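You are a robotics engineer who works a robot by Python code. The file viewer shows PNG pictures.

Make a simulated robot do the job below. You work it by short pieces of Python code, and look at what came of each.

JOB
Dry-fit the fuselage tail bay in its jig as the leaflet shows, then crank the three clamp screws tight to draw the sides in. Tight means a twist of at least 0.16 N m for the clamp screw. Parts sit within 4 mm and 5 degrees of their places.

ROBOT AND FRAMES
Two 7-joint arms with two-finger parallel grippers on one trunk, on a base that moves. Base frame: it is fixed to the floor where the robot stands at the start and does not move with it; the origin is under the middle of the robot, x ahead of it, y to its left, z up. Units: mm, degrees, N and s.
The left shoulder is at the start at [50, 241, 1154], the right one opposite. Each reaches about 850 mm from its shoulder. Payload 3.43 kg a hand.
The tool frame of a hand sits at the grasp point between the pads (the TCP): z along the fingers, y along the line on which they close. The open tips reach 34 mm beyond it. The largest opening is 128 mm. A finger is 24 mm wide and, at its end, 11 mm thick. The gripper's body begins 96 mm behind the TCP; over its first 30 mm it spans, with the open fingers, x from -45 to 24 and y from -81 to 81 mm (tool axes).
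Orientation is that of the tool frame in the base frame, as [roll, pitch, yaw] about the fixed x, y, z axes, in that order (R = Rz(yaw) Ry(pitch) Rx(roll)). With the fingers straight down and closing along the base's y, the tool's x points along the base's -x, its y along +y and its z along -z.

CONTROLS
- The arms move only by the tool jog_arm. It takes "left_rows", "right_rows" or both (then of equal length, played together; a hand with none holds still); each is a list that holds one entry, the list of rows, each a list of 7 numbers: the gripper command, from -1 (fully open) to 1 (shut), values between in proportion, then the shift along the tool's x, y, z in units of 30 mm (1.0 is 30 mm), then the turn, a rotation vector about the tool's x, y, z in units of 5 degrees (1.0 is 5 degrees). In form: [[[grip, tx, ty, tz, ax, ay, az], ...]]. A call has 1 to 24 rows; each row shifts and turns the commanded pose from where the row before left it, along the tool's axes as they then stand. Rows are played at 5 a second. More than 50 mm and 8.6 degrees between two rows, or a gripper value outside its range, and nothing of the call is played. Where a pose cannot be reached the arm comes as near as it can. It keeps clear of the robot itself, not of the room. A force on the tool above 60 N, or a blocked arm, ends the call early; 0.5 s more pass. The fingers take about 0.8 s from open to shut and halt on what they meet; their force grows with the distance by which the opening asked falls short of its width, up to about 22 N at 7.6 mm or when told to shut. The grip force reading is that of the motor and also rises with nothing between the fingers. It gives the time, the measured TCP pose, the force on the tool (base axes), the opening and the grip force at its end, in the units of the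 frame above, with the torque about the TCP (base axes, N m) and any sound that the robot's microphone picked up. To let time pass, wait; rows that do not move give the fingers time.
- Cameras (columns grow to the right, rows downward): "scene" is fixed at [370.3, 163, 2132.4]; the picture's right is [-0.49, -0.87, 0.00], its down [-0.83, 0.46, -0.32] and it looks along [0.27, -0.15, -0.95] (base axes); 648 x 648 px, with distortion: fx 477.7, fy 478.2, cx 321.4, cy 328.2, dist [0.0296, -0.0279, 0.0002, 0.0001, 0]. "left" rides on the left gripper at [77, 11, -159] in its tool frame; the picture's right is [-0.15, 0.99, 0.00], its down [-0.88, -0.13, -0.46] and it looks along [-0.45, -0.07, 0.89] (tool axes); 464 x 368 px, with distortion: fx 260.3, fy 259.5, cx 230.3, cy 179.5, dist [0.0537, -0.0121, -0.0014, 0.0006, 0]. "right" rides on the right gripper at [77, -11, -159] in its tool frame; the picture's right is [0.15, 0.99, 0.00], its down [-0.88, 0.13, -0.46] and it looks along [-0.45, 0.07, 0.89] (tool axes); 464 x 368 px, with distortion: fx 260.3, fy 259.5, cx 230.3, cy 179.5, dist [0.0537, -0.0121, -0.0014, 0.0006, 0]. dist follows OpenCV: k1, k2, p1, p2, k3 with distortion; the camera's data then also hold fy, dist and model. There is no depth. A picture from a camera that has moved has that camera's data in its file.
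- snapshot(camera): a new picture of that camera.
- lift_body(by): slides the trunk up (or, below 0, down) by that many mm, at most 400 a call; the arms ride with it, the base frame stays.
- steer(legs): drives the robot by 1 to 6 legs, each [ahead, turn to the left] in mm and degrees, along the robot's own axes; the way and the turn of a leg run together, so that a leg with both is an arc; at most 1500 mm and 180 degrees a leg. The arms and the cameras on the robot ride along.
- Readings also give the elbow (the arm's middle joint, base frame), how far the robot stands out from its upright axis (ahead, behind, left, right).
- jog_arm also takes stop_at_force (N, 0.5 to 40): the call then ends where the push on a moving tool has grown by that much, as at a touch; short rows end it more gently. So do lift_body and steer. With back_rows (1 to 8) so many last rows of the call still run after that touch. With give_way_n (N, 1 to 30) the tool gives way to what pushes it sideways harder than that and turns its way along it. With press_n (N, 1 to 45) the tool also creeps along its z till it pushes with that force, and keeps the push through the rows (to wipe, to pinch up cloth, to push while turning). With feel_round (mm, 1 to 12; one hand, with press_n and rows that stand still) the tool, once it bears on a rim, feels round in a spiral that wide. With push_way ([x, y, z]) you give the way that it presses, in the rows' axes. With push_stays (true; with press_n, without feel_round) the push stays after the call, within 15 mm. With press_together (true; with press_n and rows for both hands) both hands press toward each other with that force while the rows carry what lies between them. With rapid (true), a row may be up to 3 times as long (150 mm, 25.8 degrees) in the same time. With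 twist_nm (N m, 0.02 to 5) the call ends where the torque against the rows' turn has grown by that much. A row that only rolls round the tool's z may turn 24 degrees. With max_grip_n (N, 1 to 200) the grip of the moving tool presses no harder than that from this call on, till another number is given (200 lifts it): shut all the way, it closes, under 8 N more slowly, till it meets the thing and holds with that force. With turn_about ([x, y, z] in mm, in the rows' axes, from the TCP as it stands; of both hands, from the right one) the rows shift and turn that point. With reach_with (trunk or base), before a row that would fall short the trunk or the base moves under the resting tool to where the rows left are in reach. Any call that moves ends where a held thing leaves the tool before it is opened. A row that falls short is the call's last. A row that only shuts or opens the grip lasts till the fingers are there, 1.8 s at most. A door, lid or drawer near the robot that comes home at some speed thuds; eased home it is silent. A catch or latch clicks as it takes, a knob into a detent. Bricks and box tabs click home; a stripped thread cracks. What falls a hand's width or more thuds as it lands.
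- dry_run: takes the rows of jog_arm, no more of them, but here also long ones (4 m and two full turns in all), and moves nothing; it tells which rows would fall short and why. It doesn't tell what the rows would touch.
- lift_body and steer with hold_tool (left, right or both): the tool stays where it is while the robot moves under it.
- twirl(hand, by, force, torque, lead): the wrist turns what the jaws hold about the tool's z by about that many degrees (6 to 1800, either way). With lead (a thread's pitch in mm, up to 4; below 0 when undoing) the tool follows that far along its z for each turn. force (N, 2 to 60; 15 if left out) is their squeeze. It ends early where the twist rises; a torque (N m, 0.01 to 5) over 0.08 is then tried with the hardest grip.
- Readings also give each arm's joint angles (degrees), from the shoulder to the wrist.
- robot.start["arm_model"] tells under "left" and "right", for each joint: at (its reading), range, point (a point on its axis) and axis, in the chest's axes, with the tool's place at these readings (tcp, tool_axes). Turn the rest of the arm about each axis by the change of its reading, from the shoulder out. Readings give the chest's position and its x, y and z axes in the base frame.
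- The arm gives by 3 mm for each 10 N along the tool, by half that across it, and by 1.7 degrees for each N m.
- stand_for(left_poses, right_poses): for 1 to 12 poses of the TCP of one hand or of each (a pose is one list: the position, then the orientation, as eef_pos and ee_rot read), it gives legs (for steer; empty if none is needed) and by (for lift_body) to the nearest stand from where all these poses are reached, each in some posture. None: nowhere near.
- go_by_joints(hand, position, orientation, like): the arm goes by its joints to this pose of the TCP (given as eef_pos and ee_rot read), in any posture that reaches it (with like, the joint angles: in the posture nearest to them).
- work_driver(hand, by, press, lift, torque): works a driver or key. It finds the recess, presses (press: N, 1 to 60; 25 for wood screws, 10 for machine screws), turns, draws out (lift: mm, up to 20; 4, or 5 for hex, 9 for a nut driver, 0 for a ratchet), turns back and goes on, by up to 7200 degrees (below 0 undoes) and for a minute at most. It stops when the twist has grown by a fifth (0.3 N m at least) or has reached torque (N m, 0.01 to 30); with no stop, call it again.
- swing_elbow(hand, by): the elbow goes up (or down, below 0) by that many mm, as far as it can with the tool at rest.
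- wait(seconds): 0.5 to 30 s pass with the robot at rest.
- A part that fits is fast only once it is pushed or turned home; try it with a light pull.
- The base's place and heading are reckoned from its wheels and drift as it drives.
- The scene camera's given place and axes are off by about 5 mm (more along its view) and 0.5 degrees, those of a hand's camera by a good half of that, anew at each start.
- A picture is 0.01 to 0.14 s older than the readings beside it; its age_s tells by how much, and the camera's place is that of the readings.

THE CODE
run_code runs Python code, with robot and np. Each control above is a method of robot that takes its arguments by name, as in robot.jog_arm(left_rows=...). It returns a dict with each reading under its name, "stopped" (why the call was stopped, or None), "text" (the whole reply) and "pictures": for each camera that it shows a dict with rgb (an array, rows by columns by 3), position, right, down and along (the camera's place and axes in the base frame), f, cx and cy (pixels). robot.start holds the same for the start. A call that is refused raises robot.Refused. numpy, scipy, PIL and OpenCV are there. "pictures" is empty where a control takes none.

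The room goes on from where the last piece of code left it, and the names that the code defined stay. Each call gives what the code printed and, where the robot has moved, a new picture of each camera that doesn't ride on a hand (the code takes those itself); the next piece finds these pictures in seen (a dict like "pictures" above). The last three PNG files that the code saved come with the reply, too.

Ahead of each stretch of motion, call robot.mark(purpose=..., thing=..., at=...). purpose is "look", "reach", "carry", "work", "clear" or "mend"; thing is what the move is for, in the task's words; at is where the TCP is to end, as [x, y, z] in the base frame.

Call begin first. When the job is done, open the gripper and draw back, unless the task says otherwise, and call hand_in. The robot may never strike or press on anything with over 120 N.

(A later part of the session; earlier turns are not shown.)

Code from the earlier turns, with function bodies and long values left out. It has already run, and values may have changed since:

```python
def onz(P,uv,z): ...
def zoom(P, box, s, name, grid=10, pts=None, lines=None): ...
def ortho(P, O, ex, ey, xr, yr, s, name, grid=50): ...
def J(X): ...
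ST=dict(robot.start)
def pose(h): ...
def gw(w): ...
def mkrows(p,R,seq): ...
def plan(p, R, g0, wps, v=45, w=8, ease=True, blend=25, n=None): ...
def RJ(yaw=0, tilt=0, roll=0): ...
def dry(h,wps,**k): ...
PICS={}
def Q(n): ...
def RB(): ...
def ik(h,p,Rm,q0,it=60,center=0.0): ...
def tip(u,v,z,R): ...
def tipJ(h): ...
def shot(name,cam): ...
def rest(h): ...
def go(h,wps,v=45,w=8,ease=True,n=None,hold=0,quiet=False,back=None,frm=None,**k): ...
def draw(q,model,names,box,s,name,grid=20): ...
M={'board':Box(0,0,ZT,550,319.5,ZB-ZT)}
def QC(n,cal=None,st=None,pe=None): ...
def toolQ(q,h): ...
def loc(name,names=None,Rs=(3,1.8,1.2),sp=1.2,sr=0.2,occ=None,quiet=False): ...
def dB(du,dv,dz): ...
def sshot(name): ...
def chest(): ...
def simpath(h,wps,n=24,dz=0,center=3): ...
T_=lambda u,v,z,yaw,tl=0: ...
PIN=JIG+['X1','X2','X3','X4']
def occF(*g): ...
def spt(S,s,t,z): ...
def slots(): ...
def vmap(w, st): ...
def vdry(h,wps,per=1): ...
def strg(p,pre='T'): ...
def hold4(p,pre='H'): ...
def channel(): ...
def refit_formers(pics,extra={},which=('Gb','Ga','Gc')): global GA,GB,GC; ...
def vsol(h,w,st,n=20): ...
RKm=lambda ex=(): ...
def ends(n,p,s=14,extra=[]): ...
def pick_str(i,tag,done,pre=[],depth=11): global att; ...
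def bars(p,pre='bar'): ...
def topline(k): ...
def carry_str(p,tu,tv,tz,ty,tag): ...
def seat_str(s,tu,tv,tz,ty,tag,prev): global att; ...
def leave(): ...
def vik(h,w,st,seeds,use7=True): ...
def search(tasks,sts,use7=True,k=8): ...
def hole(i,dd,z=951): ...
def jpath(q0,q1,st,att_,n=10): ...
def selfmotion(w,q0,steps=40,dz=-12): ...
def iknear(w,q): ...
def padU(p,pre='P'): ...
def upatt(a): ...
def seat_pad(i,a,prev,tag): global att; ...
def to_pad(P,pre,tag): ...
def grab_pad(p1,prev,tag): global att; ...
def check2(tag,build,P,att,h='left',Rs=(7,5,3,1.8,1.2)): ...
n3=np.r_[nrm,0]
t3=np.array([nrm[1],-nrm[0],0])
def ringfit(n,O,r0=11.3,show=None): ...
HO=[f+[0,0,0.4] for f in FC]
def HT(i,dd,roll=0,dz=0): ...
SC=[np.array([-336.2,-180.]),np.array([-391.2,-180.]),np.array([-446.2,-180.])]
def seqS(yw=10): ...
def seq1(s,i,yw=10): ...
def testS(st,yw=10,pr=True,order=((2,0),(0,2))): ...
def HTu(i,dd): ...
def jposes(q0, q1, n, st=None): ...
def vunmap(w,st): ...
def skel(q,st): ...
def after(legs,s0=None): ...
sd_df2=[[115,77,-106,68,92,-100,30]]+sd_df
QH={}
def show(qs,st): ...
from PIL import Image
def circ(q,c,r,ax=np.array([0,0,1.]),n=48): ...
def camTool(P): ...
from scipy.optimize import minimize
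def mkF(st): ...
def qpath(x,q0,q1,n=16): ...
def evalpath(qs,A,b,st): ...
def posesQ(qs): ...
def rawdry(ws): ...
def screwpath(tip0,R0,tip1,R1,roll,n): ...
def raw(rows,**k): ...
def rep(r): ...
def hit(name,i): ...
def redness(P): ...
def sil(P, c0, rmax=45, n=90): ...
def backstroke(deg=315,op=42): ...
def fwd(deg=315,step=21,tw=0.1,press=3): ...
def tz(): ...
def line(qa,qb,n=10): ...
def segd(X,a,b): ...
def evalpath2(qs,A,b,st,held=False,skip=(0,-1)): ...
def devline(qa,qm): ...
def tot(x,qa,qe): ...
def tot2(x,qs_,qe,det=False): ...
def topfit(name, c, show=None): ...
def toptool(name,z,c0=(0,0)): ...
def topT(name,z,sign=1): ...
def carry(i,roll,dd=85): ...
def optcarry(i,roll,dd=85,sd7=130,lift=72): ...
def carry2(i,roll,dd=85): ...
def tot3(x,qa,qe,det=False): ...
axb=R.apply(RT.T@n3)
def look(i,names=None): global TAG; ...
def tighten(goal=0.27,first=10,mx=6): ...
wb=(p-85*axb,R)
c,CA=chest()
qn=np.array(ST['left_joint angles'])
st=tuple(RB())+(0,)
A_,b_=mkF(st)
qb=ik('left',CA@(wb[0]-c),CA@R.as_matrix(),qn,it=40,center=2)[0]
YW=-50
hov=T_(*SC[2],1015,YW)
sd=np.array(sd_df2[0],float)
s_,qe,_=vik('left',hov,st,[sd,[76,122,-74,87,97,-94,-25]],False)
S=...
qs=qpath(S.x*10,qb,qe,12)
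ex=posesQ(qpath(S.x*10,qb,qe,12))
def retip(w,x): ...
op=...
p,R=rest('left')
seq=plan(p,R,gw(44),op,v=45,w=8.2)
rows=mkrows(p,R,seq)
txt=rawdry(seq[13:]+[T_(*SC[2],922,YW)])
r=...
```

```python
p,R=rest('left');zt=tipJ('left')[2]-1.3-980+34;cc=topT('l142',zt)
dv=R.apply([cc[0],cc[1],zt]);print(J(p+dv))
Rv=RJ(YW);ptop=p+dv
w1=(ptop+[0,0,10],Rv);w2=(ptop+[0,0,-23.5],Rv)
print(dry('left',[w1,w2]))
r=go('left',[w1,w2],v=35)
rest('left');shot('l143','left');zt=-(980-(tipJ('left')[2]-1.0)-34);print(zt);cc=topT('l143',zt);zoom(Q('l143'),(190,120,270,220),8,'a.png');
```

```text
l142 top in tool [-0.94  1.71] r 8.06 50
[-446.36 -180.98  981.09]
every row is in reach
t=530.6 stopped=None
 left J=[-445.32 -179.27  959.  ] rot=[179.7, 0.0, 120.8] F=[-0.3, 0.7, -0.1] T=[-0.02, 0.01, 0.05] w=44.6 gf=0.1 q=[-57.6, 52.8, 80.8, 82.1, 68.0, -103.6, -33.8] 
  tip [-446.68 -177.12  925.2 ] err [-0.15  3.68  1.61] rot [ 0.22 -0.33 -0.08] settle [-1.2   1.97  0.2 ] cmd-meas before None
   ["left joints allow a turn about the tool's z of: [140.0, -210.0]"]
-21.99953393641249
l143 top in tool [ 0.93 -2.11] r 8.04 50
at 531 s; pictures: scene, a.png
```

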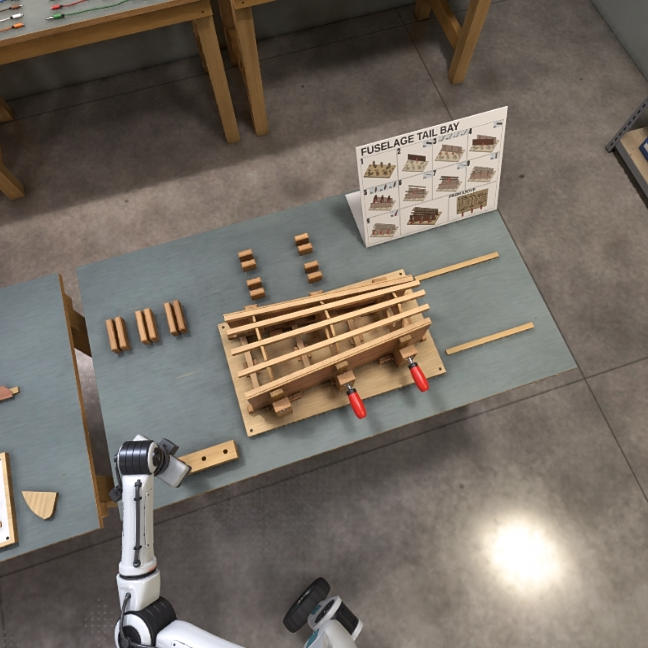

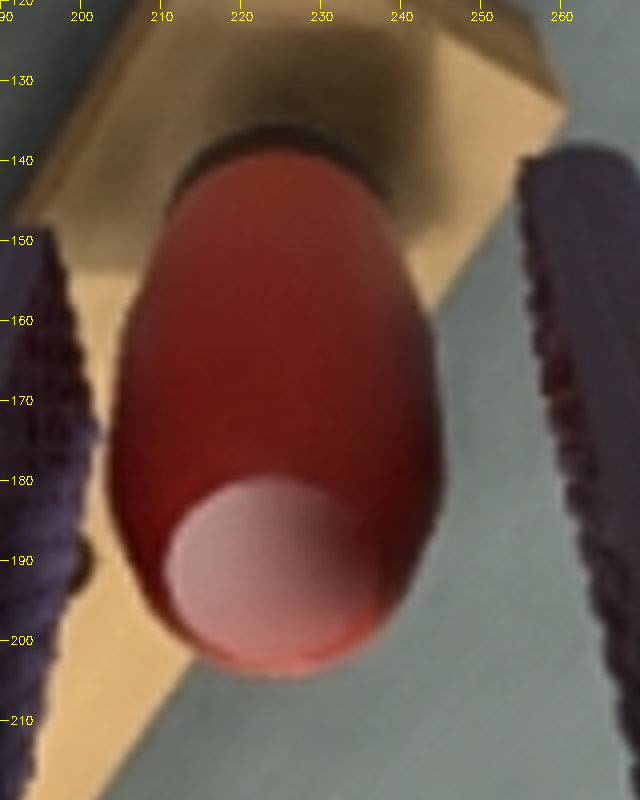

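```python
r=raw([[gw(40),0.6*cc[0]/30,0.6*cc[1]/30,1/30,0,0,0]]+[[1,0,0,0,0,0,0]]*2)
rest('left');shot('l144','left');zt=-(980-(tipJ('left')[2]-1.0)-34);print(zt);cc=topT('l144',zt);zoom(Q('l144'),(190,120,270,220),6,'a.png');TAG=144
OBST=[(HO[2]-90*n3,HO[2]),(HO[1]-90*n3,HO[1])]
st=tuple(RB())+(0,);A_,b_=mkF(st);c,CA=chest()
p,R=rest('left');up=(p+[0,0,62],R);qu=ik('left',CA@(up[0]-c),CA@R.as_matrix(),np.array(ST['left_joint angles']),it=40,center=1)[0];print(qu.round())
sd=QH[0,60].copy();sd[6]=140;w=HT(0,85,roll=-50);s_,q1,_=vik('left',w,st,[sd],False);print(s_,q1.round())
S=minimize(lambda x:evalpath2(qpath(x*10,qu,q1,12),A_,b_,st,held=True)[0],np.zeros(14),method='BFGS',options=dict(maxiter=50,gtol=0.02))
qs=qpath(S.x*10,qu,q1,12);print(np.round(evalpath2(qs,A_,b_,st,held=True)));show(qs,st)
cp=[up]+posesQ(qpath(S.x*10,qu,q1,24)[1:-1])+[w]
print(len(plan(p,R,1,cp,v=42)),dry('left',cp+[HT(0,45,roll=-50)],n=24))
for cen in (0.5,3): simpath('left',cp+[HT(0,45,roll=-50)],center=cen)
```

```text
t=531.5 stopped=None
 left J=[-443.94 -179.66  958.4 ] rot=[179.6, 0.0, 121.2] F=[-0.8, -0.2, -0.1] T=[0.03, -0.02, 0.01] w=28.2 gf=21.8 q=[-57.4, 52.5, 80.6, 82.7, 67.9, -103.6, -33.1]
  hole in tool [-377.92 -245.38    3.71] Ftool [ 0.24 -0.79  0.09] Ttool [-0.03  0.01 -0.01]
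   ["left joints allow a turn about the tool's z of: [140.0, -210.0]"]
-22.599171443983437
l144 top in tool [ 0.58 -0.35] r 7.86 50
[ -58.   56.   90.   83.   67. -114.  -34.]
19.866597225203538 [-28.  21.   0. 122. -71. -78. 138.]
[ 60. 393. 149. 318.]
[ -58.   56.   90.   83.   67. -114.  -34.] tip [-445. -179.  987.] screwtip [-445. -178.  927.] z [-0.    0.01 -1.  ] wr [-443. -180. 1257.] el [-504. -452. 1143.]
[ -52.   49.   86.   95.   59. -104.  -22.] tip [-430. -151.  972.] screwtip [-432. -137.  914.] z [-0.03  0.24 -0.97] wr [-422. -215. 1234.] el [-506. -476. 1109.]
[-46.  43.  80. 106.  49. -95.  -9.] tip [-406. -130.  968.] screwtip [-408. -103.  915.] z [-0.04  0.45 -0.89] wr [-394. -252. 1209.] el [-501. -499. 1075.]
[-42.  37.  74. 116.  38. -87.   5.] tip [-379. -120.  967.] screwtip [-383.  -83.  920.] z [-0.07  0.62 -0.78] wr [-361. -287. 1179.] el [-492. -523. 1046.]
[-40.  31.  65. 123.  22. -80.  22.] tip [-359. -122.  963.] screwtip [-366.  -78.  923.] z [-0.12  0.74 -0.67] wr [-327. -321. 1142.] el [-485. -548. 1025.]
[-42.  26.  54. 128.   3. -75.  41.] tip [-347. -138.  950.] screwtip [-359.  -89.  918.] z [-0.2   0.82 -0.54] wr [-294. -358. 1096.] el [-483. -577. 1014.]
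[-44.  21.  41. 131. -18. -72.  61.] tip [-334. -164.  936.] screwtip [-348. -111.  911.] z [-0.24  0.88 -0.42] wr [-268. -400. 1049.] el [-485. -605. 1011.]
[-47.  18.  29. 132. -39. -70.  81.] tip [-312. -195.  928.] screwtip [-326. -139.  911.] z [-0.23  0.93 -0.29] wr [-249. -446. 1007.] el [-488. -628. 1013.]
[-47.  16.  18. 131. -55. -70.  99.] tip [-280. -225.  925.] screwtip [-291. -167.  913.] z [-0.18  0.96 -0.2 ] wr [-232. -485.  978.] el [-487. -642. 1012.]
[-45.  16.  11. 130. -65. -71. 112.] tip [-246. -242.  926.] screwtip [-253. -183.  918.] z [-0.12  0.98 -0.13] wr [-213. -508.  961.] el [-479. -642. 1004.]
[-41.  17.   6. 127. -70. -73. 123.] tip [-213. -245.  931.] screwtip [-218. -186.  926.] z [-0.09  0.99 -0.08] wr [-190. -513.  952.] el [-464. -630.  990.]
[-35.  19.   3. 125. -71. -75. 131.] tip [-184. -237.  939.] screwtip [-189. -177.  937.] z [-0.08  1.   -0.04] wr [-163. -506.  949.] el [-444. -610.  975.]
[-28.  21.   0. 122. -71. -78. 138.] tip [-159. -222.  951.] screwtip [-164. -162.  951.] z [-0.09  1.   -0.  ] wr [-135. -491.  951.] el [-420. -586.  962.]
22 every row is in reach
2 [ -58.   53.   89.   88.   65. -108.  -27.] 0.0 elbow [-510. -465. 1134.]
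5 [-51.  44.  82. 104.  53. -94.  -9.] 0.0 elbow [-510. -498. 1092.]
8 [-44.  35.  72. 118.  35. -83.  12.] 0.0 elbow [-497. -531. 1047.]
11 [-36.  22.  56. 128.   3. -76.  33.] 0.0 elbow [-462. -582.  993.]
14 [-32.  -2.  40. 132. -36. -55.  56.] 0.0 elbow [-397. -697.  955.]
17 [-30. -23.  35. 130. -68. -31.  88.] 0.0 elbow [-327. -785.  966.]
20 [-25. -22.  28. 125. -87. -33. 121.] 0.0 elbow [-308. -772.  954.]
23 [-15. -14.  30. 118. -82. -35. 126.] 0.0 elbow [-286. -713.  928.]
2 [ -55.   53.   88.   88.   63. -109.  -28.] 0.0 elbow [-505. -463. 1126.]
5 [-46.  44.  81. 104.  51. -97. -12.] 0.0 elbow [-500. -494. 1078.]
8 [-38.  34.  72. 118.  32. -86.   7.] 0.0 elbow [-479. -529. 1027.]
11 [-30.  19.  57. 128.   2. -76.  26.] 0.0 elbow [-435. -589.  971.]
14 [-28.  -7.  44. 132. -35. -51.  49.] 0.0 elbow [-367. -710.  945.]
17 [-31. -21.  33. 130. -69. -34.  90.] 0.0 elbow [-339. -780.  966.]
20 [-29. -14.  22. 125. -84. -41. 122.] 0.0 elbow [-344. -748.  952.]
23 [-20.  -3.  22. 118. -78. -47. 129.] 0.0 elbow [-336. -677.  928.]
at 532 s; pictures: scene, a.png
```

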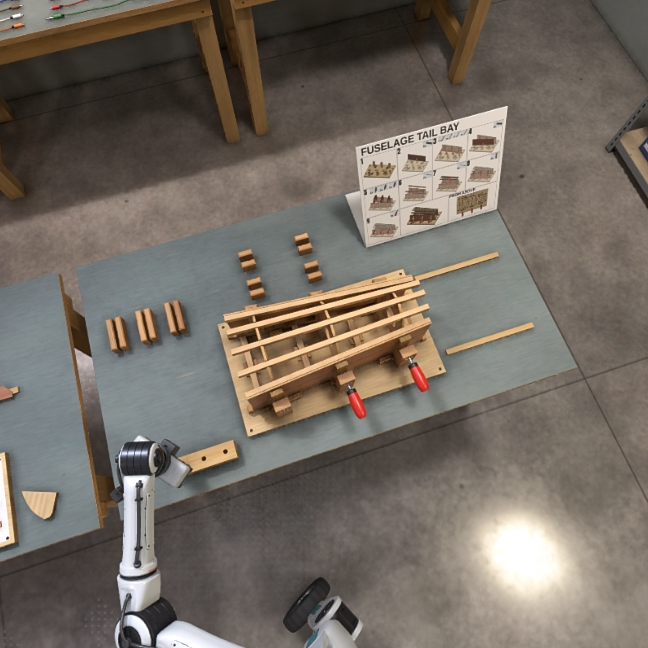

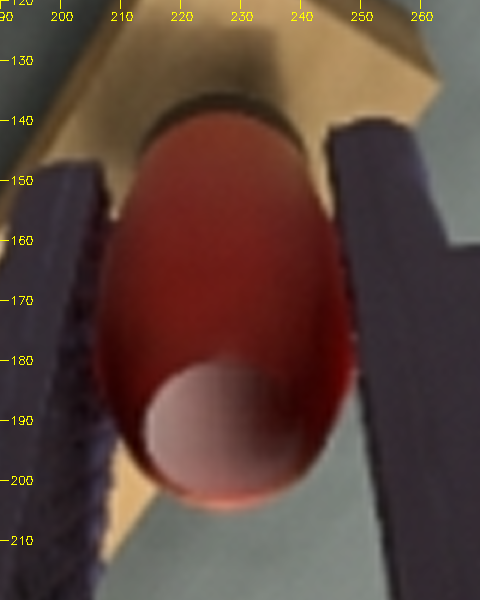

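```python
HP=np.array([[x,y,z] for x in(-12,12) for y,z in((-25,34),(25,34),(-35,-10),(35,-10),(-40,-60),(40,-60))]+[[x,y,z] for x in(-45,24) for y in(-81,0,81) for z in(-96,-130)]+[[x,y,z] for x in (60,100) for y in(-10,32) for z in(-140,-185)]+[[0,0,98],[0,0,70],[12,0,48],[-12,0,48]],float)
BX={'block':([-472,-202,858],[-310,-158,894]),'table':([-700,-256.5,800],[700,400,858.2]),'board':([-275,-160,858],[275,160,876]),'post1':([-188,-140,858],[-146,-95,1010]),'jig':([-257,-105,858],[257,130,1067])}
def clear(seq):
    out={}
    for k,(lo,hi) in BX.items():
        out[k]=round(min(np.linalg.norm(np.maximum(np.maximum(np.array(lo)-J(s[0]+s[1].apply(x)),J(s[0]+s[1].apply(x))-hi),0)) for s in seq for x in HP))
    return out
p,R=rest('left');print(clear(plan(p,R,1,cp,n=30)[5:]))
n_=len(cp);bump=np.sin(np.linspace(0,np.pi,n_))**0.7
cpr=[(w_[0]+dB(0,3*b,20*b),w_[1]) for w_,b in zip(cp[:-1],bump)]+[cp[-1]]
print(clear(plan(p,R,1,cpr,n=30)[5:]))
seq=plan(p,R,1,cpr,v=40);print(len(seq),rawdry(seq),dry('left',cpr+[HT(0,45,roll=-50)],n=24))
simpath('left',cpr+[HT(0,45,roll=-50)],center=0.5)
```

```text
{'block': 18, 'table': 48, 'board': 39, 'post1': 19, 'jig': 54}
{'block': 36, 'table': 60, 'board': 56, 'post1': 19, 'jig': 54}
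22 every row is in reach left hand would fall short: row 18 (row 18: the arm would meet the robot's body; short by 13.0 mm and 4.0 degrees; another posture of the arm reaches the last pose; with reach_with the robot looks for a place from which the rows are in reach)
2 [ -58.   53.   89.   88.   65. -108.  -27.] 0.0 elbow [-509. -463. 1136.]
5 [-51.  46.  84. 104.  54. -96.  -9.] 0.0 elbow [-510. -492. 1097.]
8 [-44.  37.  74. 118.  36. -86.  12.] 0.0 elbow [-498. -522. 1055.]
11 [-37.  26.  58. 129.   6. -79.  34.] 0.0 elbow [-471. -569. 1004.]
14 [-34.   2.  40. 134. -33. -60.  56.] 0.0 elbow [-415. -679.  961.]
17 [-32. -18.  32. 133. -64. -37.  86.] 0.0 elbow [-350. -772.  965.]
20 [-24. -22.  28. 126. -85. -32. 118.] 0.0 elbow [-304. -772.  954.]
23 [-14. -14.  31. 118. -82. -35. 125.] 0.0 elbow [-284. -714.  928.]
at 532 s; pictures: scene
```

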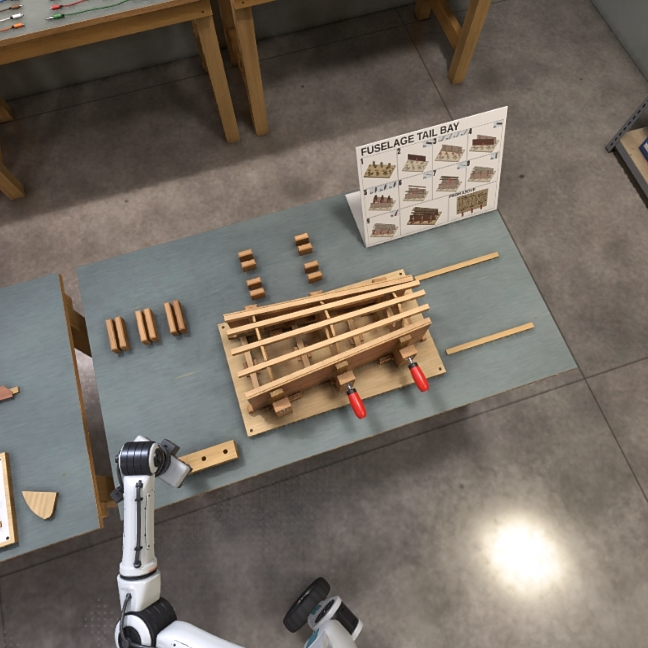

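```python
def jl(qa,qb,n=16): return posesQ([qa+(qb-qa)*a for a in np.linspace(0,1,n+1)])
print(devline(qu,q1),clear(jl(qu,q1)[2:]));line(qu,q1,8)
s_,q1b,_=vik('left',HT(0,100,roll=-50,dz=0),st,[q1],False)
q_=np.array(ST['left_joint angles'],float);QS=[]
for s in seq:
    q_=ik('left',CA@(s[0]-c),CA@s[1].as_matrix(),q_,it=16,center=1)[0];QS.append(q_)
for k in (8,10,12,14):
    print(k,QS[k].round(),np.round(devline(QS[k],q1)),clear(jl(QS[k],q1)),clear(jl(QS[k],q1b)))
line(QS[12],q1,6)
```

```text
(np.float64(134.9846447321376), np.float64(66.6268115146056)) {'block': 0, 'table': 0, 'board': 16, 'post1': 19, 'jig': 28}
[ -58.   56.   90.   83.   67. -114.  -34.] tip [-445. -179.  987.] z [-0.    0.01 -1.  ] cam [-510. -221. 1180.] wr [-443. -180. 1257.] el [-504. -452. 1143.] dev 0
[ -54.   52.   79.   88.   50. -109.  -12.] tip [-497. -178.  937.] z [-0.28  0.04 -0.96] cam [-486. -250. 1132.] wr [-421. -189. 1196.] el [-505. -467. 1119.] dev 67
[ -51.   47.   68.   92.   32. -105.    9.] tip [-532. -177.  905.] z [-0.51  0.11 -0.85] cam [-454. -273. 1072.] wr [-393. -207. 1134.] el [-504. -483. 1095.] dev 111
[ -47.   43.   57.   97.   15. -100.   31.] tip [-538. -170.  885.] z [-0.67  0.24 -0.71] cam [-419. -291. 1005.] wr [-358. -234. 1076.] el [-498. -500. 1070.] dev 132
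[-43.  39.  45. 102.  -2. -96.  52.] tip [-512. -159.  874.] z [-0.72  0.41 -0.56] cam [-380. -305.  941.] wr [-317. -271. 1024.] el [-489. -517. 1046.] dev 135
[-39.  34.  34. 107. -19. -91.  74.] tip [-453. -151.  871.] z [-0.67  0.61 -0.42] cam [-329. -317.  890.] wr [-272. -317.  983.] el [-477. -534. 1022.] dev 130
[-36.  30.  23. 112. -37. -87.  95.] tip [-366. -155.  879.] z [-0.52  0.8  -0.29] cam [-260. -333.  861.] wr [-224. -371.  957.] el [-461. -551. 1000.] dev 109
[-32.  25.  12. 117. -54. -82. 117.] tip [-262. -177.  904.] z [-0.32  0.94 -0.15] cam [-176. -362.  860.] wr [-177. -430.  946.] el [-442. -568.  980.] dev 68
[-28.  21.   0. 122. -71. -78. 138.] tip [-159. -222.  951.] z [-0.09  1.   -0.  ] cam [ -90. -410.  893.] wr [-135. -491.  951.] el [-420. -586.  962.] dev 0
8 [-42.  36.  72. 119.  33. -86.  13.] [69. 28.] {'block': 2, 'table': 23, 'board': 26, 'post1': 8, 'jig': 9} {'block': 0, 'table': 19, 'board': 24, 'post1': 17, 'jig': 21}
10 [-37.  28.  61. 127.  12. -81.  28.] [41. 14.] {'block': 18, 'table': 46, 'board': 37, 'post1': 5, 'jig': 9} {'block': 13, 'table': 43, 'board': 34, 'post1': 19, 'jig': 20}
12 [-33.  14.  49. 133. -14. -71.  42.] [22.  6.] {'block': 30, 'table': 58, 'board': 44, 'post1': 8, 'jig': 13} {'block': 27, 'table': 57, 'board': 43, 'post1': 17, 'jig': 23}
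14 [-32.  -5.  39. 135. -40. -53.  60.] [16.  8.] {'block': 33, 'table': 57, 'board': 46, 'post1': 8, 'jig': 32} {'block': 33, 'table': 57, 'board': 46, 'post1': 19, 'jig': 38}
[-33.  14.  49. 133. -14. -71.  42.] tip [-336. -158.  958.] z [-0.24  0.87 -0.43] cam [-303. -363.  973.] wr [-271. -393. 1074.] el [-436. -621.  969.] dev 0
[-32.  15.  41. 131. -24. -72.  58.] tip [-314. -160.  946.] z [-0.26  0.88 -0.39] cam [-265. -362.  951.] wr [-243. -398. 1052.] el [-433. -614.  967.] dev 12
[-31.  16.  33. 129. -33. -74.  74.] tip [-289. -164.  939.] z [-0.27  0.9  -0.34] cam [-228. -363.  932.] wr [-216. -407. 1031.] el [-430. -608.  966.] dev 19
[-31.  17.  25. 127. -43. -75.  90.] tip [-260. -172.  937.] z [-0.26  0.93 -0.27] cam [-192. -367.  916.] wr [-191. -422. 1010.] el [-427. -602.  964.] dev 22
[-30.  19.  17. 125. -52. -76. 106.] tip [-229. -183.  939.] z [-0.22  0.96 -0.19] cam [-156. -375.  904.] wr [-169. -441.  990.] el [-425. -596.  963.] dev 20
[-29.  20.   8. 123. -62. -77. 122.] tip [-195. -200.  944.] z [-0.17  0.98 -0.1 ] cam [-122. -389.  896.] wr [-150. -465.  970.] el [-422. -591.  963.] dev 12
[-28.  21.   0. 122. -71. -78. 138.] tip [-159. -222.  951.] z [-0.09  1.   -0.  ] cam [ -90. -410.  893.] wr [-135. -491.  951.] el [-420. -586.  962.] dev 0
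at 532 s; pictures: none, as the robot has not moved
```

```python
robot.mark(purpose='carry',thing='third clamp screw',at=[float(x) for x in HT(0,45,roll=-50)[0]])
p,R=rest('left');rows=mkrows(p,R,seq);k=12
r=raw(rows[:k]);print(J(ST['left_elbow']),tipJ('left'))
print(rawdry(seq[k:]+[HT(0,45,roll=-50)]))
simpath('left',[s[:2] for s in seq[k:]],n=12,center=0.5)
shot('l145','left');TAG=145;zoom(Q('l145'),(130,60,330,240),4,'a.png');
```

```text
t=534.4 stopped=None
 left J=[-337.16 -171.03  984.6 ] rot=[159.9, 56.7, 160.9] F=[-0.4, -0.4, -0.8] T=[-0.02, 0.02, -0.03] w=28.2 gf=22.2 q=[-34.5, 20.8, 55.2, 131.2, -0.3, -77.0, 35.1]
  hole in tool [ -32.34 -343.33  -11.88] Ftool [ 0.8  -0.56  0.04] Ttool [ 0.04  0.01 -0.  ]
   ["left joints allow a turn about the tool's z of: [240.0, -360.0]"]
[-455.31 -587.72  983.4 ] [-344.04 -142.72  967.07]
every row is in reach
2 [-32.   2.  42. 134. -30. -61.  51.] 0.0 elbow [-406. -678.  955.]
5 [-30. -19.  35. 133. -59. -36.  78.] 0.0 elbow [-342. -771.  961.]
8 [-26. -22.  29. 128. -81. -32. 110.] 0.0 elbow [-312. -779.  958.]
11 [-19. -19.  26. 122. -90. -36. 130.] 0.0 elbow [-289. -750.  940.]
at 534 s; pictures: scene, a.png
```

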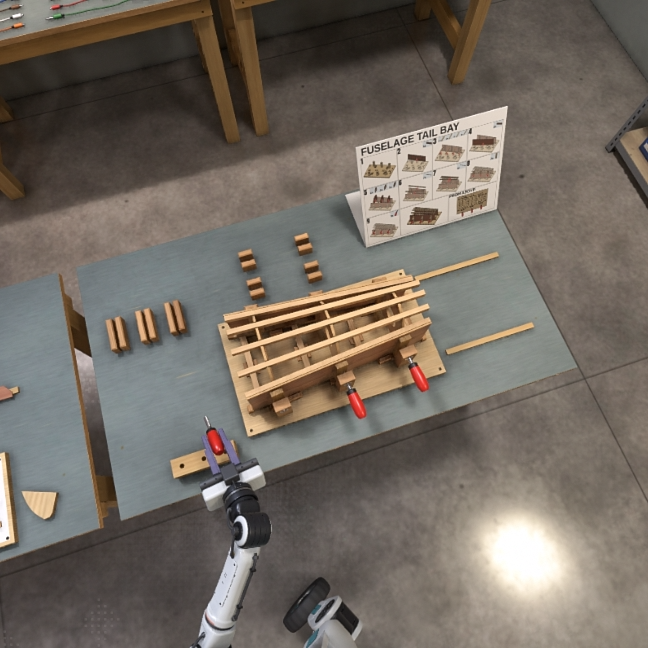

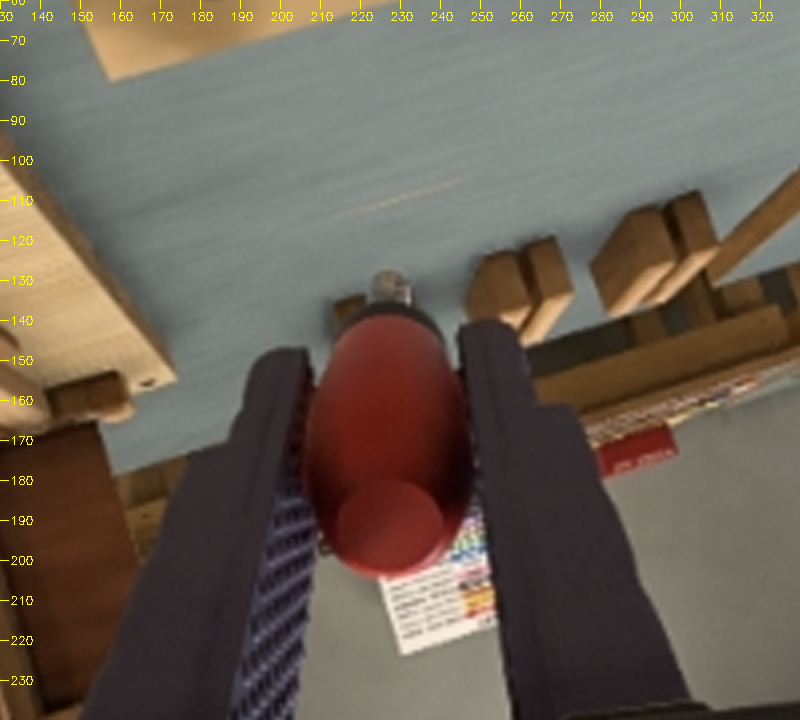

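```python
p,R=rest('left');r=raw(mkrows(p,R,seq[k:]));print(J(ST['left_elbow']))
rest('left');shot('l146','left');sshot('s146');TAG=146
print('unfitted rings',ringfit('l146',HO[0]))
d=loc('l146',names=PIN,Rs=(2.5,1.5,1.2),sp=2.5);h=hit('l146',0);print(ringfit('l146',HO[0]))
draw(QC('l146'),M,list(M),(100,0,400,250),3.3,'a.png')
qt=camTool(Q('l146'));im=zoom(qt,(205,108,250,150),20,'c.png',grid=5)
pT,RT=toolQ(QC('l146'),'left');ortho(QC('s146'),pT,RT[:,2]*[1,1,0],np.cross([0,0,1],RT[:,2]),(-40,150),(-40,40),6,'b.png',grid=10);
```

```text
t=536.8 stopped=None
 left J=[-154.09 -255.28  951.1 ] rot=[-90.6, 40.4, -94.3] F=[0.0, 0.3, -0.1] T=[-0.01, 0.04, -0.01] w=28.2 gf=21.7 q=[-24.9, -2.5, 14.5, 121.7, -80.6, -54.4, 130.8]
  hole in tool [ 126.48 -111.35  118.26] Ftool [-0.16  0.27 -0.02] Ttool [-0.02  0.03 -0.01]
   ["left joints allow a turn about the tool's z of: [330.0, -20.0]"]
[-355.02 -688.8   935.4 ]
unfitted rings (array([-0.97, -0.09]), np.float64(11.05091636716454), 47)
l146 n 104 med 0.20 true tip [-157.38 -222.73  948.74] true-reckoned [ 1.81 -2.34 -0.45] rot [-0.05  0.01 -0.08]
vision: hole in tool [ -2.95  -1.93 119.42] axis [  -4.6   -7.1 1000. ]
(array([ 0.25, -0.06]), np.float64(11.138428589887615), 47)
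at 537 s; pictures: scene, a.png, c.png, b.png
```

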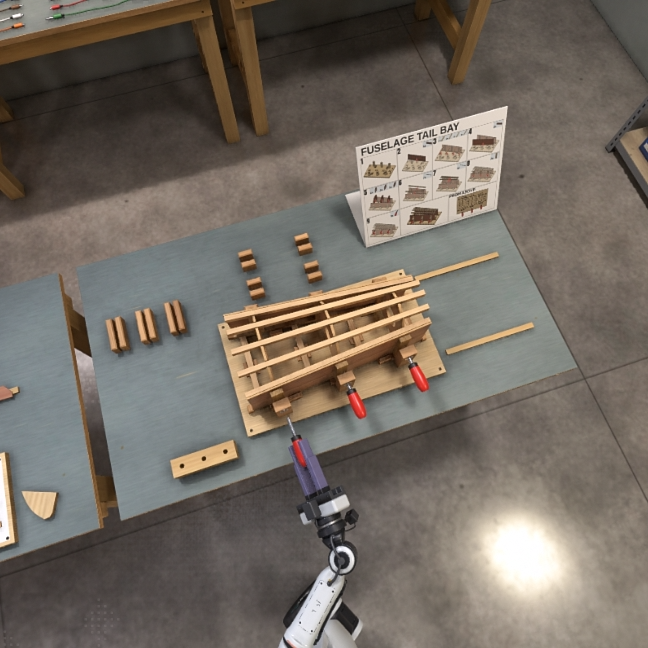

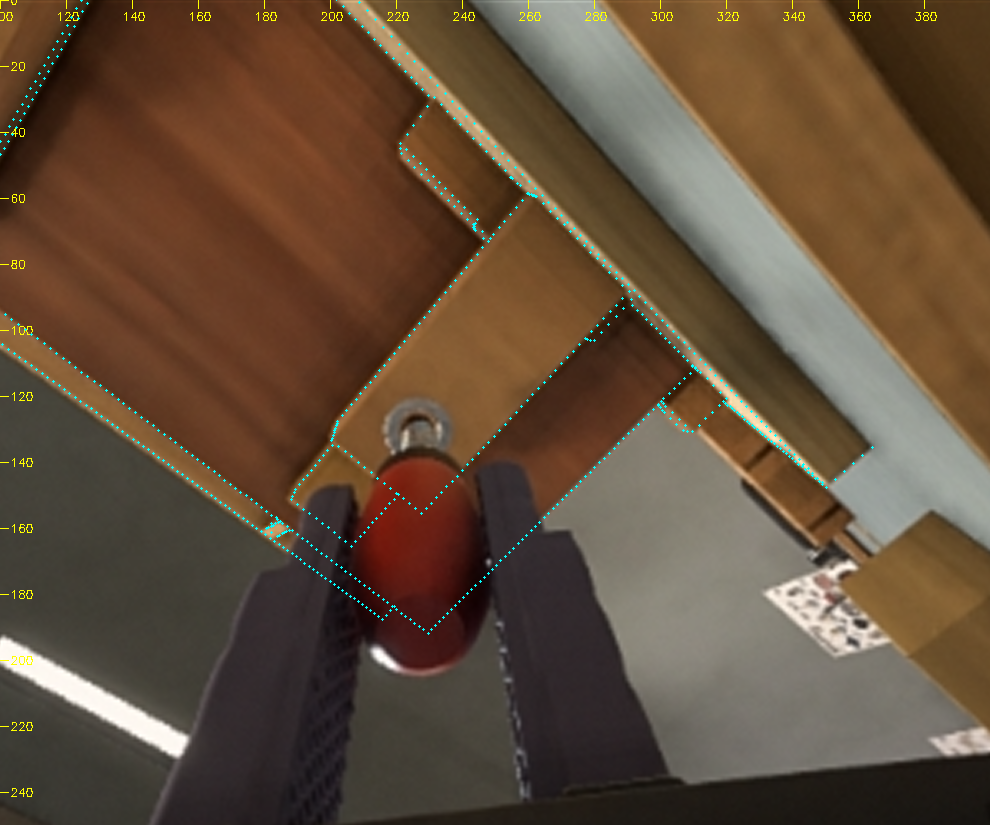

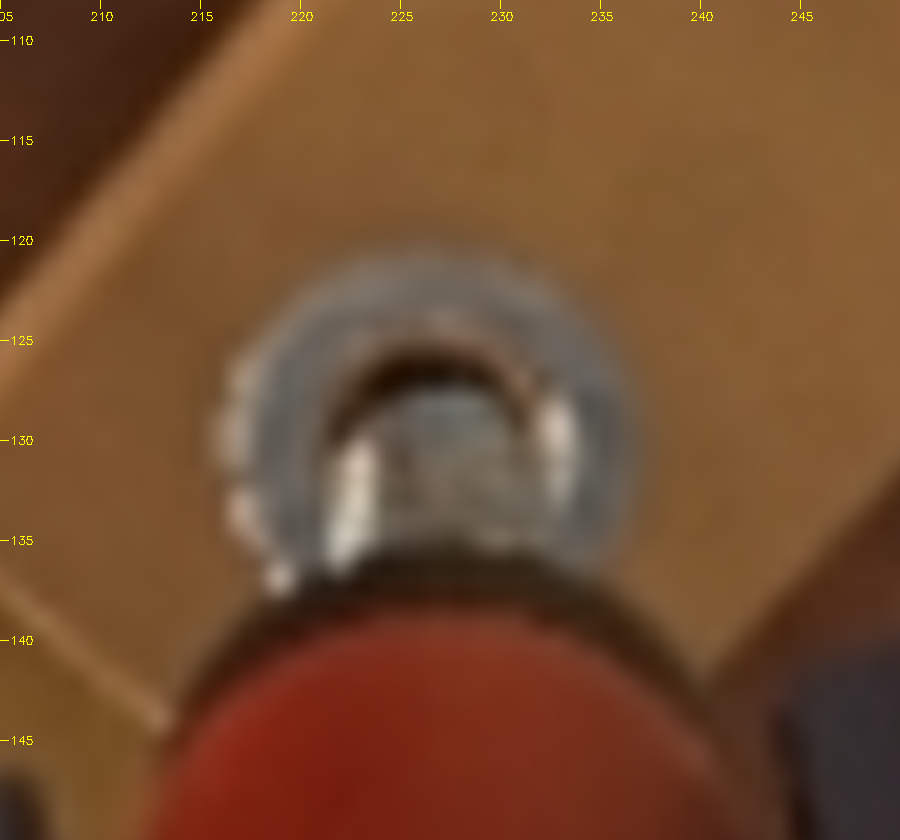

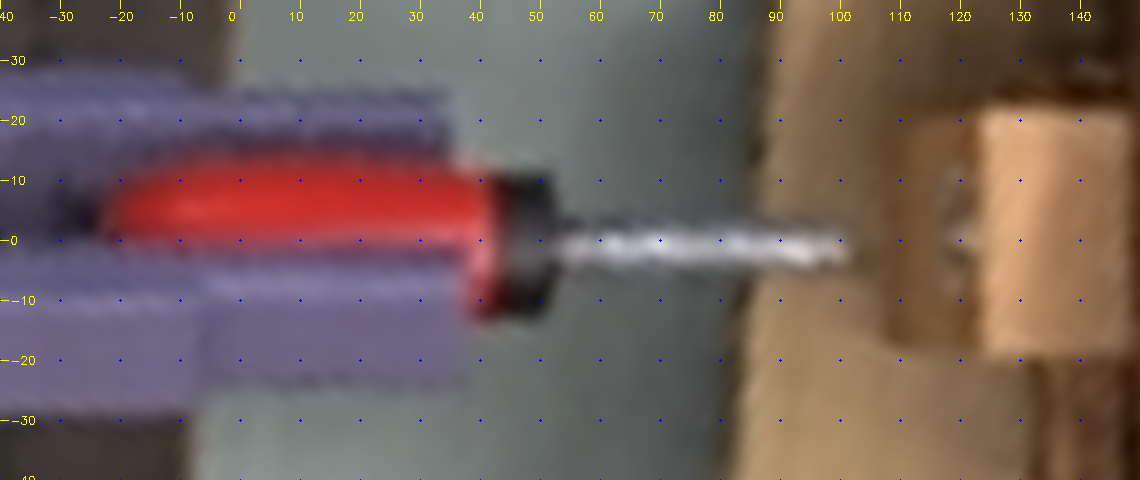

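```python
ring=onz(qt,(226.6,130.2),h[2]);te=onz(qt,(227.2,127.2),99.5);stp=te-[5,0,0];print(ring,stp)
pT,RT=toolQ(QC('l146'),'left');p,R=pose('left');Hb=p+R.apply(ring);ax_t=RT.T@n3;axb=R.apply(ax_t)
dxy=(ring-stp)[:2];print(dxy)
# take out the half degree of lean, turning about the screw's tip
rv=np.degrees(np.cross([0,0,1],ax_t));print(rv)
r=raw([[1,dxy[0]*.46/30,dxy[1]*.46/30,6.5/30,rv[0]/10,rv[1]/10,0]]*2,turn_about=[0,0,100])
rest('left');shot('l147','left');TAG=147;d=loc('l147',names=PIN,Rs=(2.5,1.5,1.2),sp=2.5);h=hit('l147',0)
qt=camTool(Q('l147'));im=zoom(qt,(205,108,250,150),20,'c.png',grid=5)
```

```text
[ -2.46  -2.2  119.42] [ 1.33 -0.05 99.5 ]
[-3.79 -2.15]
[ 0.41 -0.26  0.  ]
t=537.6 stopped=None
 left J=[-157.41 -243.45  954.4 ] rot=[-89.6, 40.3, -93.9] F=[0.0, 0.5, -1.2] T=[-0.03, 0.02, 0.0] w=28.2 gf=22.0 q=[-23.9, -1.1, 16.1, 120.8, -79.1, -53.4, 130.6]
  hole in tool [  2.01   0.34 107.37] Ftool [ 0.4   1.24 -0.04] Ttool [-0.01  0.01 -0.03]
   ["left joints allow a turn about the tool's z of: [330.0, -30.0]"]
l147 n 117 med 0.57 true tip [-160.61 -208.83  952.59] true-reckoned [ 0.64 -1.26 -1.67] rot [-0.18 -0.15 -0.05]
vision: hole in tool [  1.5    0.32 105.31] axis [   0.7   -0.1 1000. ]
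at 538 s; pictures: scene, c.png
```

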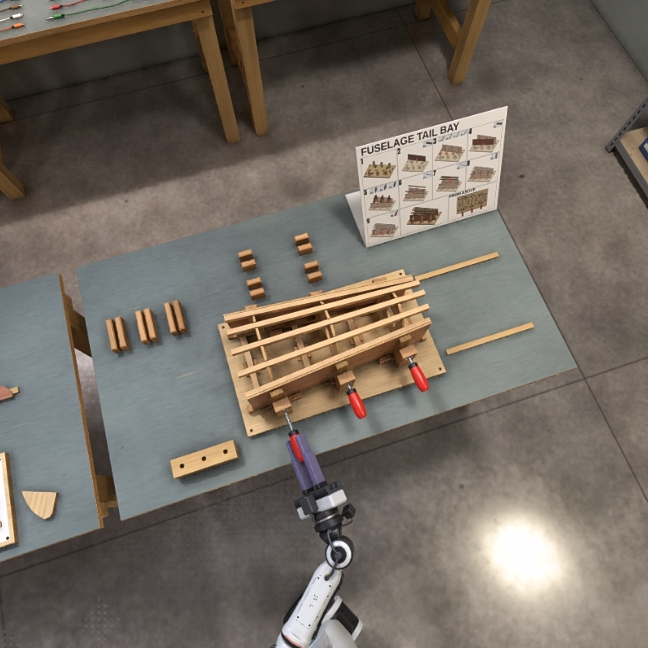

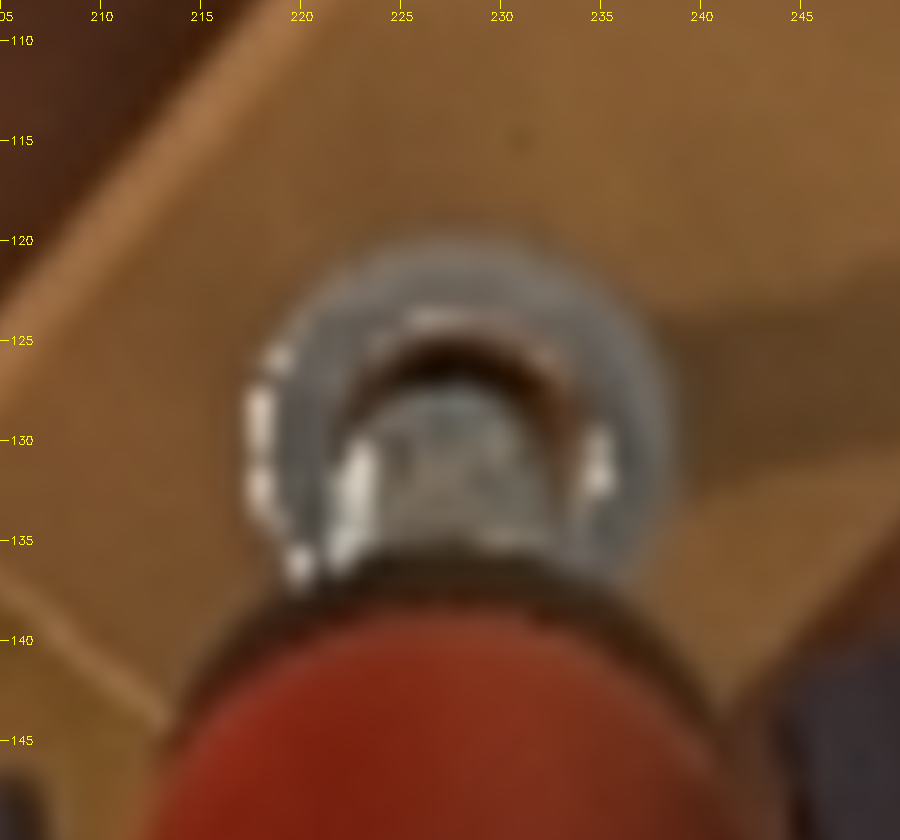

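```python
ring=onz(qt,(227.9,130.2),106);print(ring,stp)
p,R=pose('left');Hb=p+R.apply(ring)
r=raw([[1,0,0,3/30,0,0,0]]*6+[[1,0,0,2/30,0,0,0]]*8,stop_at_force=5)
h=look(0)
print(robot.dry_run(left_rows=[[[1,0,0,0.2/30,0,0,20/5]]*15])['text'])
```

```text
[  1.25  -0.13 106.  ] [ 1.33 -0.05 99.5 ]
t=540.1 stopped=stopped in row 10 (left hand): the force on the tool changed by as much as was asked; the commanded pose now lies on the row's line, as far along as the tool got
 left J=[-160.41 -217.19  953.4 ] rot=[-89.6, 40.3, -93.9] F=[-0.2, 0.2, -1.2] T=[0.0, 0.0, -0.01] w=28.1 gf=22.9 q=[-21.8, 2.1, 18.5, 118.3, -75.4, -52.6, 129.8]
  hole in tool [ 1.06 -1.46 79.59] Ftool [ 0.63  1.03 -0.22] Ttool [ 0.01  0.01 -0.  ]
   ["left joints allow a turn about the tool's z of: [340.0, -40.0]", "stopped in row 10 (left hand): the force on the tool changed by as much as was asked; the commanded pose now lies on the row's line, as far along as the tool got"]
vision: hole in tool [ 2.48  0.19 79.84] axis [   4.6    3.1 1000. ]
   l148 handle end before post 103.0 depth 18.2
every row is in reach
at 540 s; pictures: scene
```

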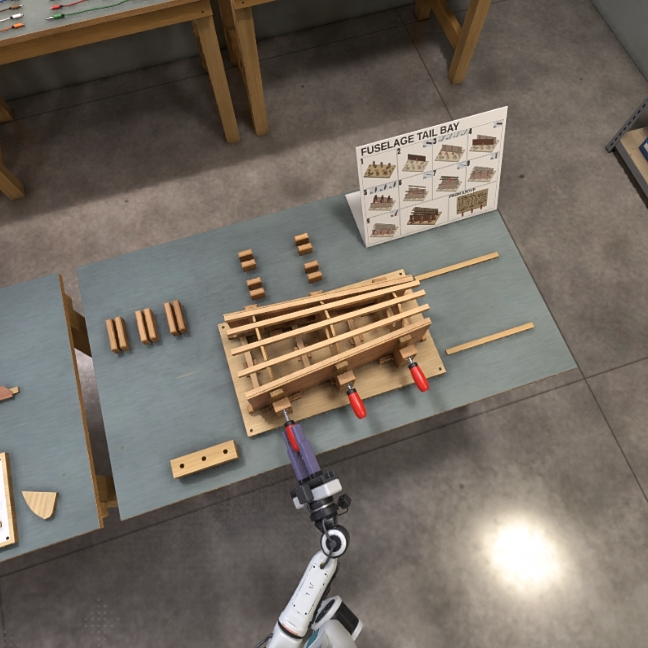

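```python
robot.mark(purpose='work',thing='left clamp screw',at=[float(x) for x in pose('left')[0]+13*axb])
r=raw([[1,0,0,0,0,0,20.3/5]]*15,press_n=7,turn_about=[1.2,0,0],twist_nm=0.12);h=look(0)
print(J(ST['left_elbow']))
if not r['stopped']:
    r=raw([[gw(40),0.7/30,0,-1/30,0,0,0]]+[[gw(40),0,0,0,0,0,-305/14/5]]*14+[[1,0,0,0,0,0,0]])
    r=fwd(305,step=21,tw=0.12,press=3);h=look(0);print(J(ST['left_elbow']))
if not r['stopped']:
    r=backstroke(305,op=40)
    r=fwd(305,step=21,tw=0.12,press=3);h=look(0);print(J(ST['left_elbow']))
Image.fromarray(PICS['l%d'%TAG][0]['rgb']).resize((928,736),Image.BICUBIC).save('a.png')
qs=sshot('s151');ortho(QC('s151'),HO[0],n3,-t3,(-60,70),(-40,40),8,'b.png',grid=10);
```

```text
t=543.7 stopped=None
 left J=[-160.98 -214.25  952.4 ] rot=[-89.8, -15.3, -94.3] F=[-6.9, -1.3, 2.1] T=[-0.03, 0.08, 0.05] w=28.5 gf=23.0 q=[-26.4, 43.7, -7.1, 117.8, -55.5, -91.3, -155.7]
  hole in tool [ 2.31 -1.02 76.61] Ftool [ 2.3  -1.57 -6.78] Ttool [-0.06 -0.07 -0.04]
   ["left joints allow a turn about the tool's z of: [30.0, -310.0]"]
vision: hole in tool [ 1.25 -0.04 77.32] axis [  -4.3    1.4 1000. ]
   l149 handle end before post 99.8 depth 21.4
[-432.42 -479.83 1015.7 ]
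t=547.6 stopped=None
 left J=[-160.7  -213.49  952.5 ] rot=[-89.1, 39.5, -93.4] F=[0.4, -2.1, 3.4] T=[-0.04, -0.08, 0.01] w=28.2 gf=22.0 q=[-19.6, -2.3, 22.2, 117.2, -78.0, -47.0, 129.9]
  hole in tool [ 0.99 -1.9  75.88] Ftool [-0.56 -3.93  0.59] Ttool [ 0.06 -0.06 -0.03]
   ["left joints allow a turn about the tool's z of: [340.0, -10.0]"]
t=551.1 stopped=None
 left J=[-159.98 -211.66  953.1 ] rot=[-89.7, -15.3, -94.6] F=[-1.0, -2.9, 4.4] T=[0.01, 0.12, -0.15] w=28.2 gf=21.7 q=[-27.0, 36.7, -1.5, 117.4, -59.2, -84.3, -159.6]
  hole in tool [ 0.57 -0.65 74.11] Ftool [ 4.03 -3.46 -0.75] Ttool [-0.16  0.11 -0.  ]
   ["left joints allow a turn about the tool's z of: [30.0, -270.0]"]
   q7 turned 289.5
vision: hole in tool [-0.51  0.08 72.75] axis [  -8.9    1.1 1000. ]
   l150 handle end before post 96.7 depth 24.5
[-431.73 -508.08  996.6 ]
t=555.8 stopped=None
 left J=[-161.48 -209.87  953.5 ] rot=[-89.6, 39.7, -93.9] F=[0.1, -2.6, 4.0] T=[-0.05, -0.01, -0.07] w=28.4 gf=22.0 q=[-18.8, -3.3, 23.7, 117.2, -77.5, -45.1, 128.8]
  hole in tool [ 1.46 -1.69 72.2 ] Ftool [-0.56 -4.73  0.31] Ttool [ 0.06  0.04 -0.05]
   ["left joints allow a turn about the tool's z of: [340.0, 0.0]"]
t=559.3 stopped=None
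 left J=[-161.49 -206.63  952.4 ] rot=[-89.7, -15.5, -94.2] F=[-1.3, -2.5, 4.7] T=[0.01, 0.31, -0.16] w=28.4 gf=22.1 q=[-26.6, 35.6, -0.5, 116.8, -59.6, -83.1, -160.2]
  hole in tool [ 2.3  -0.92 68.98] Ftool [ 3.75 -3.84 -1.09] Ttool [-0.34  0.07 -0.01]
   ["left joints allow a turn about the tool's z of: [30.0, -260.0]"]
   q7 turned 289.0
vision: hole in tool [ 0.3  -0.15 70.2 ] axis [  -2.7    3.2 1000. ]
   l151 handle end before post 95.3 depth 25.9
[-431.78 -514.06  990.2 ]
at 559 s; pictures: scene, a.png, b.png
```

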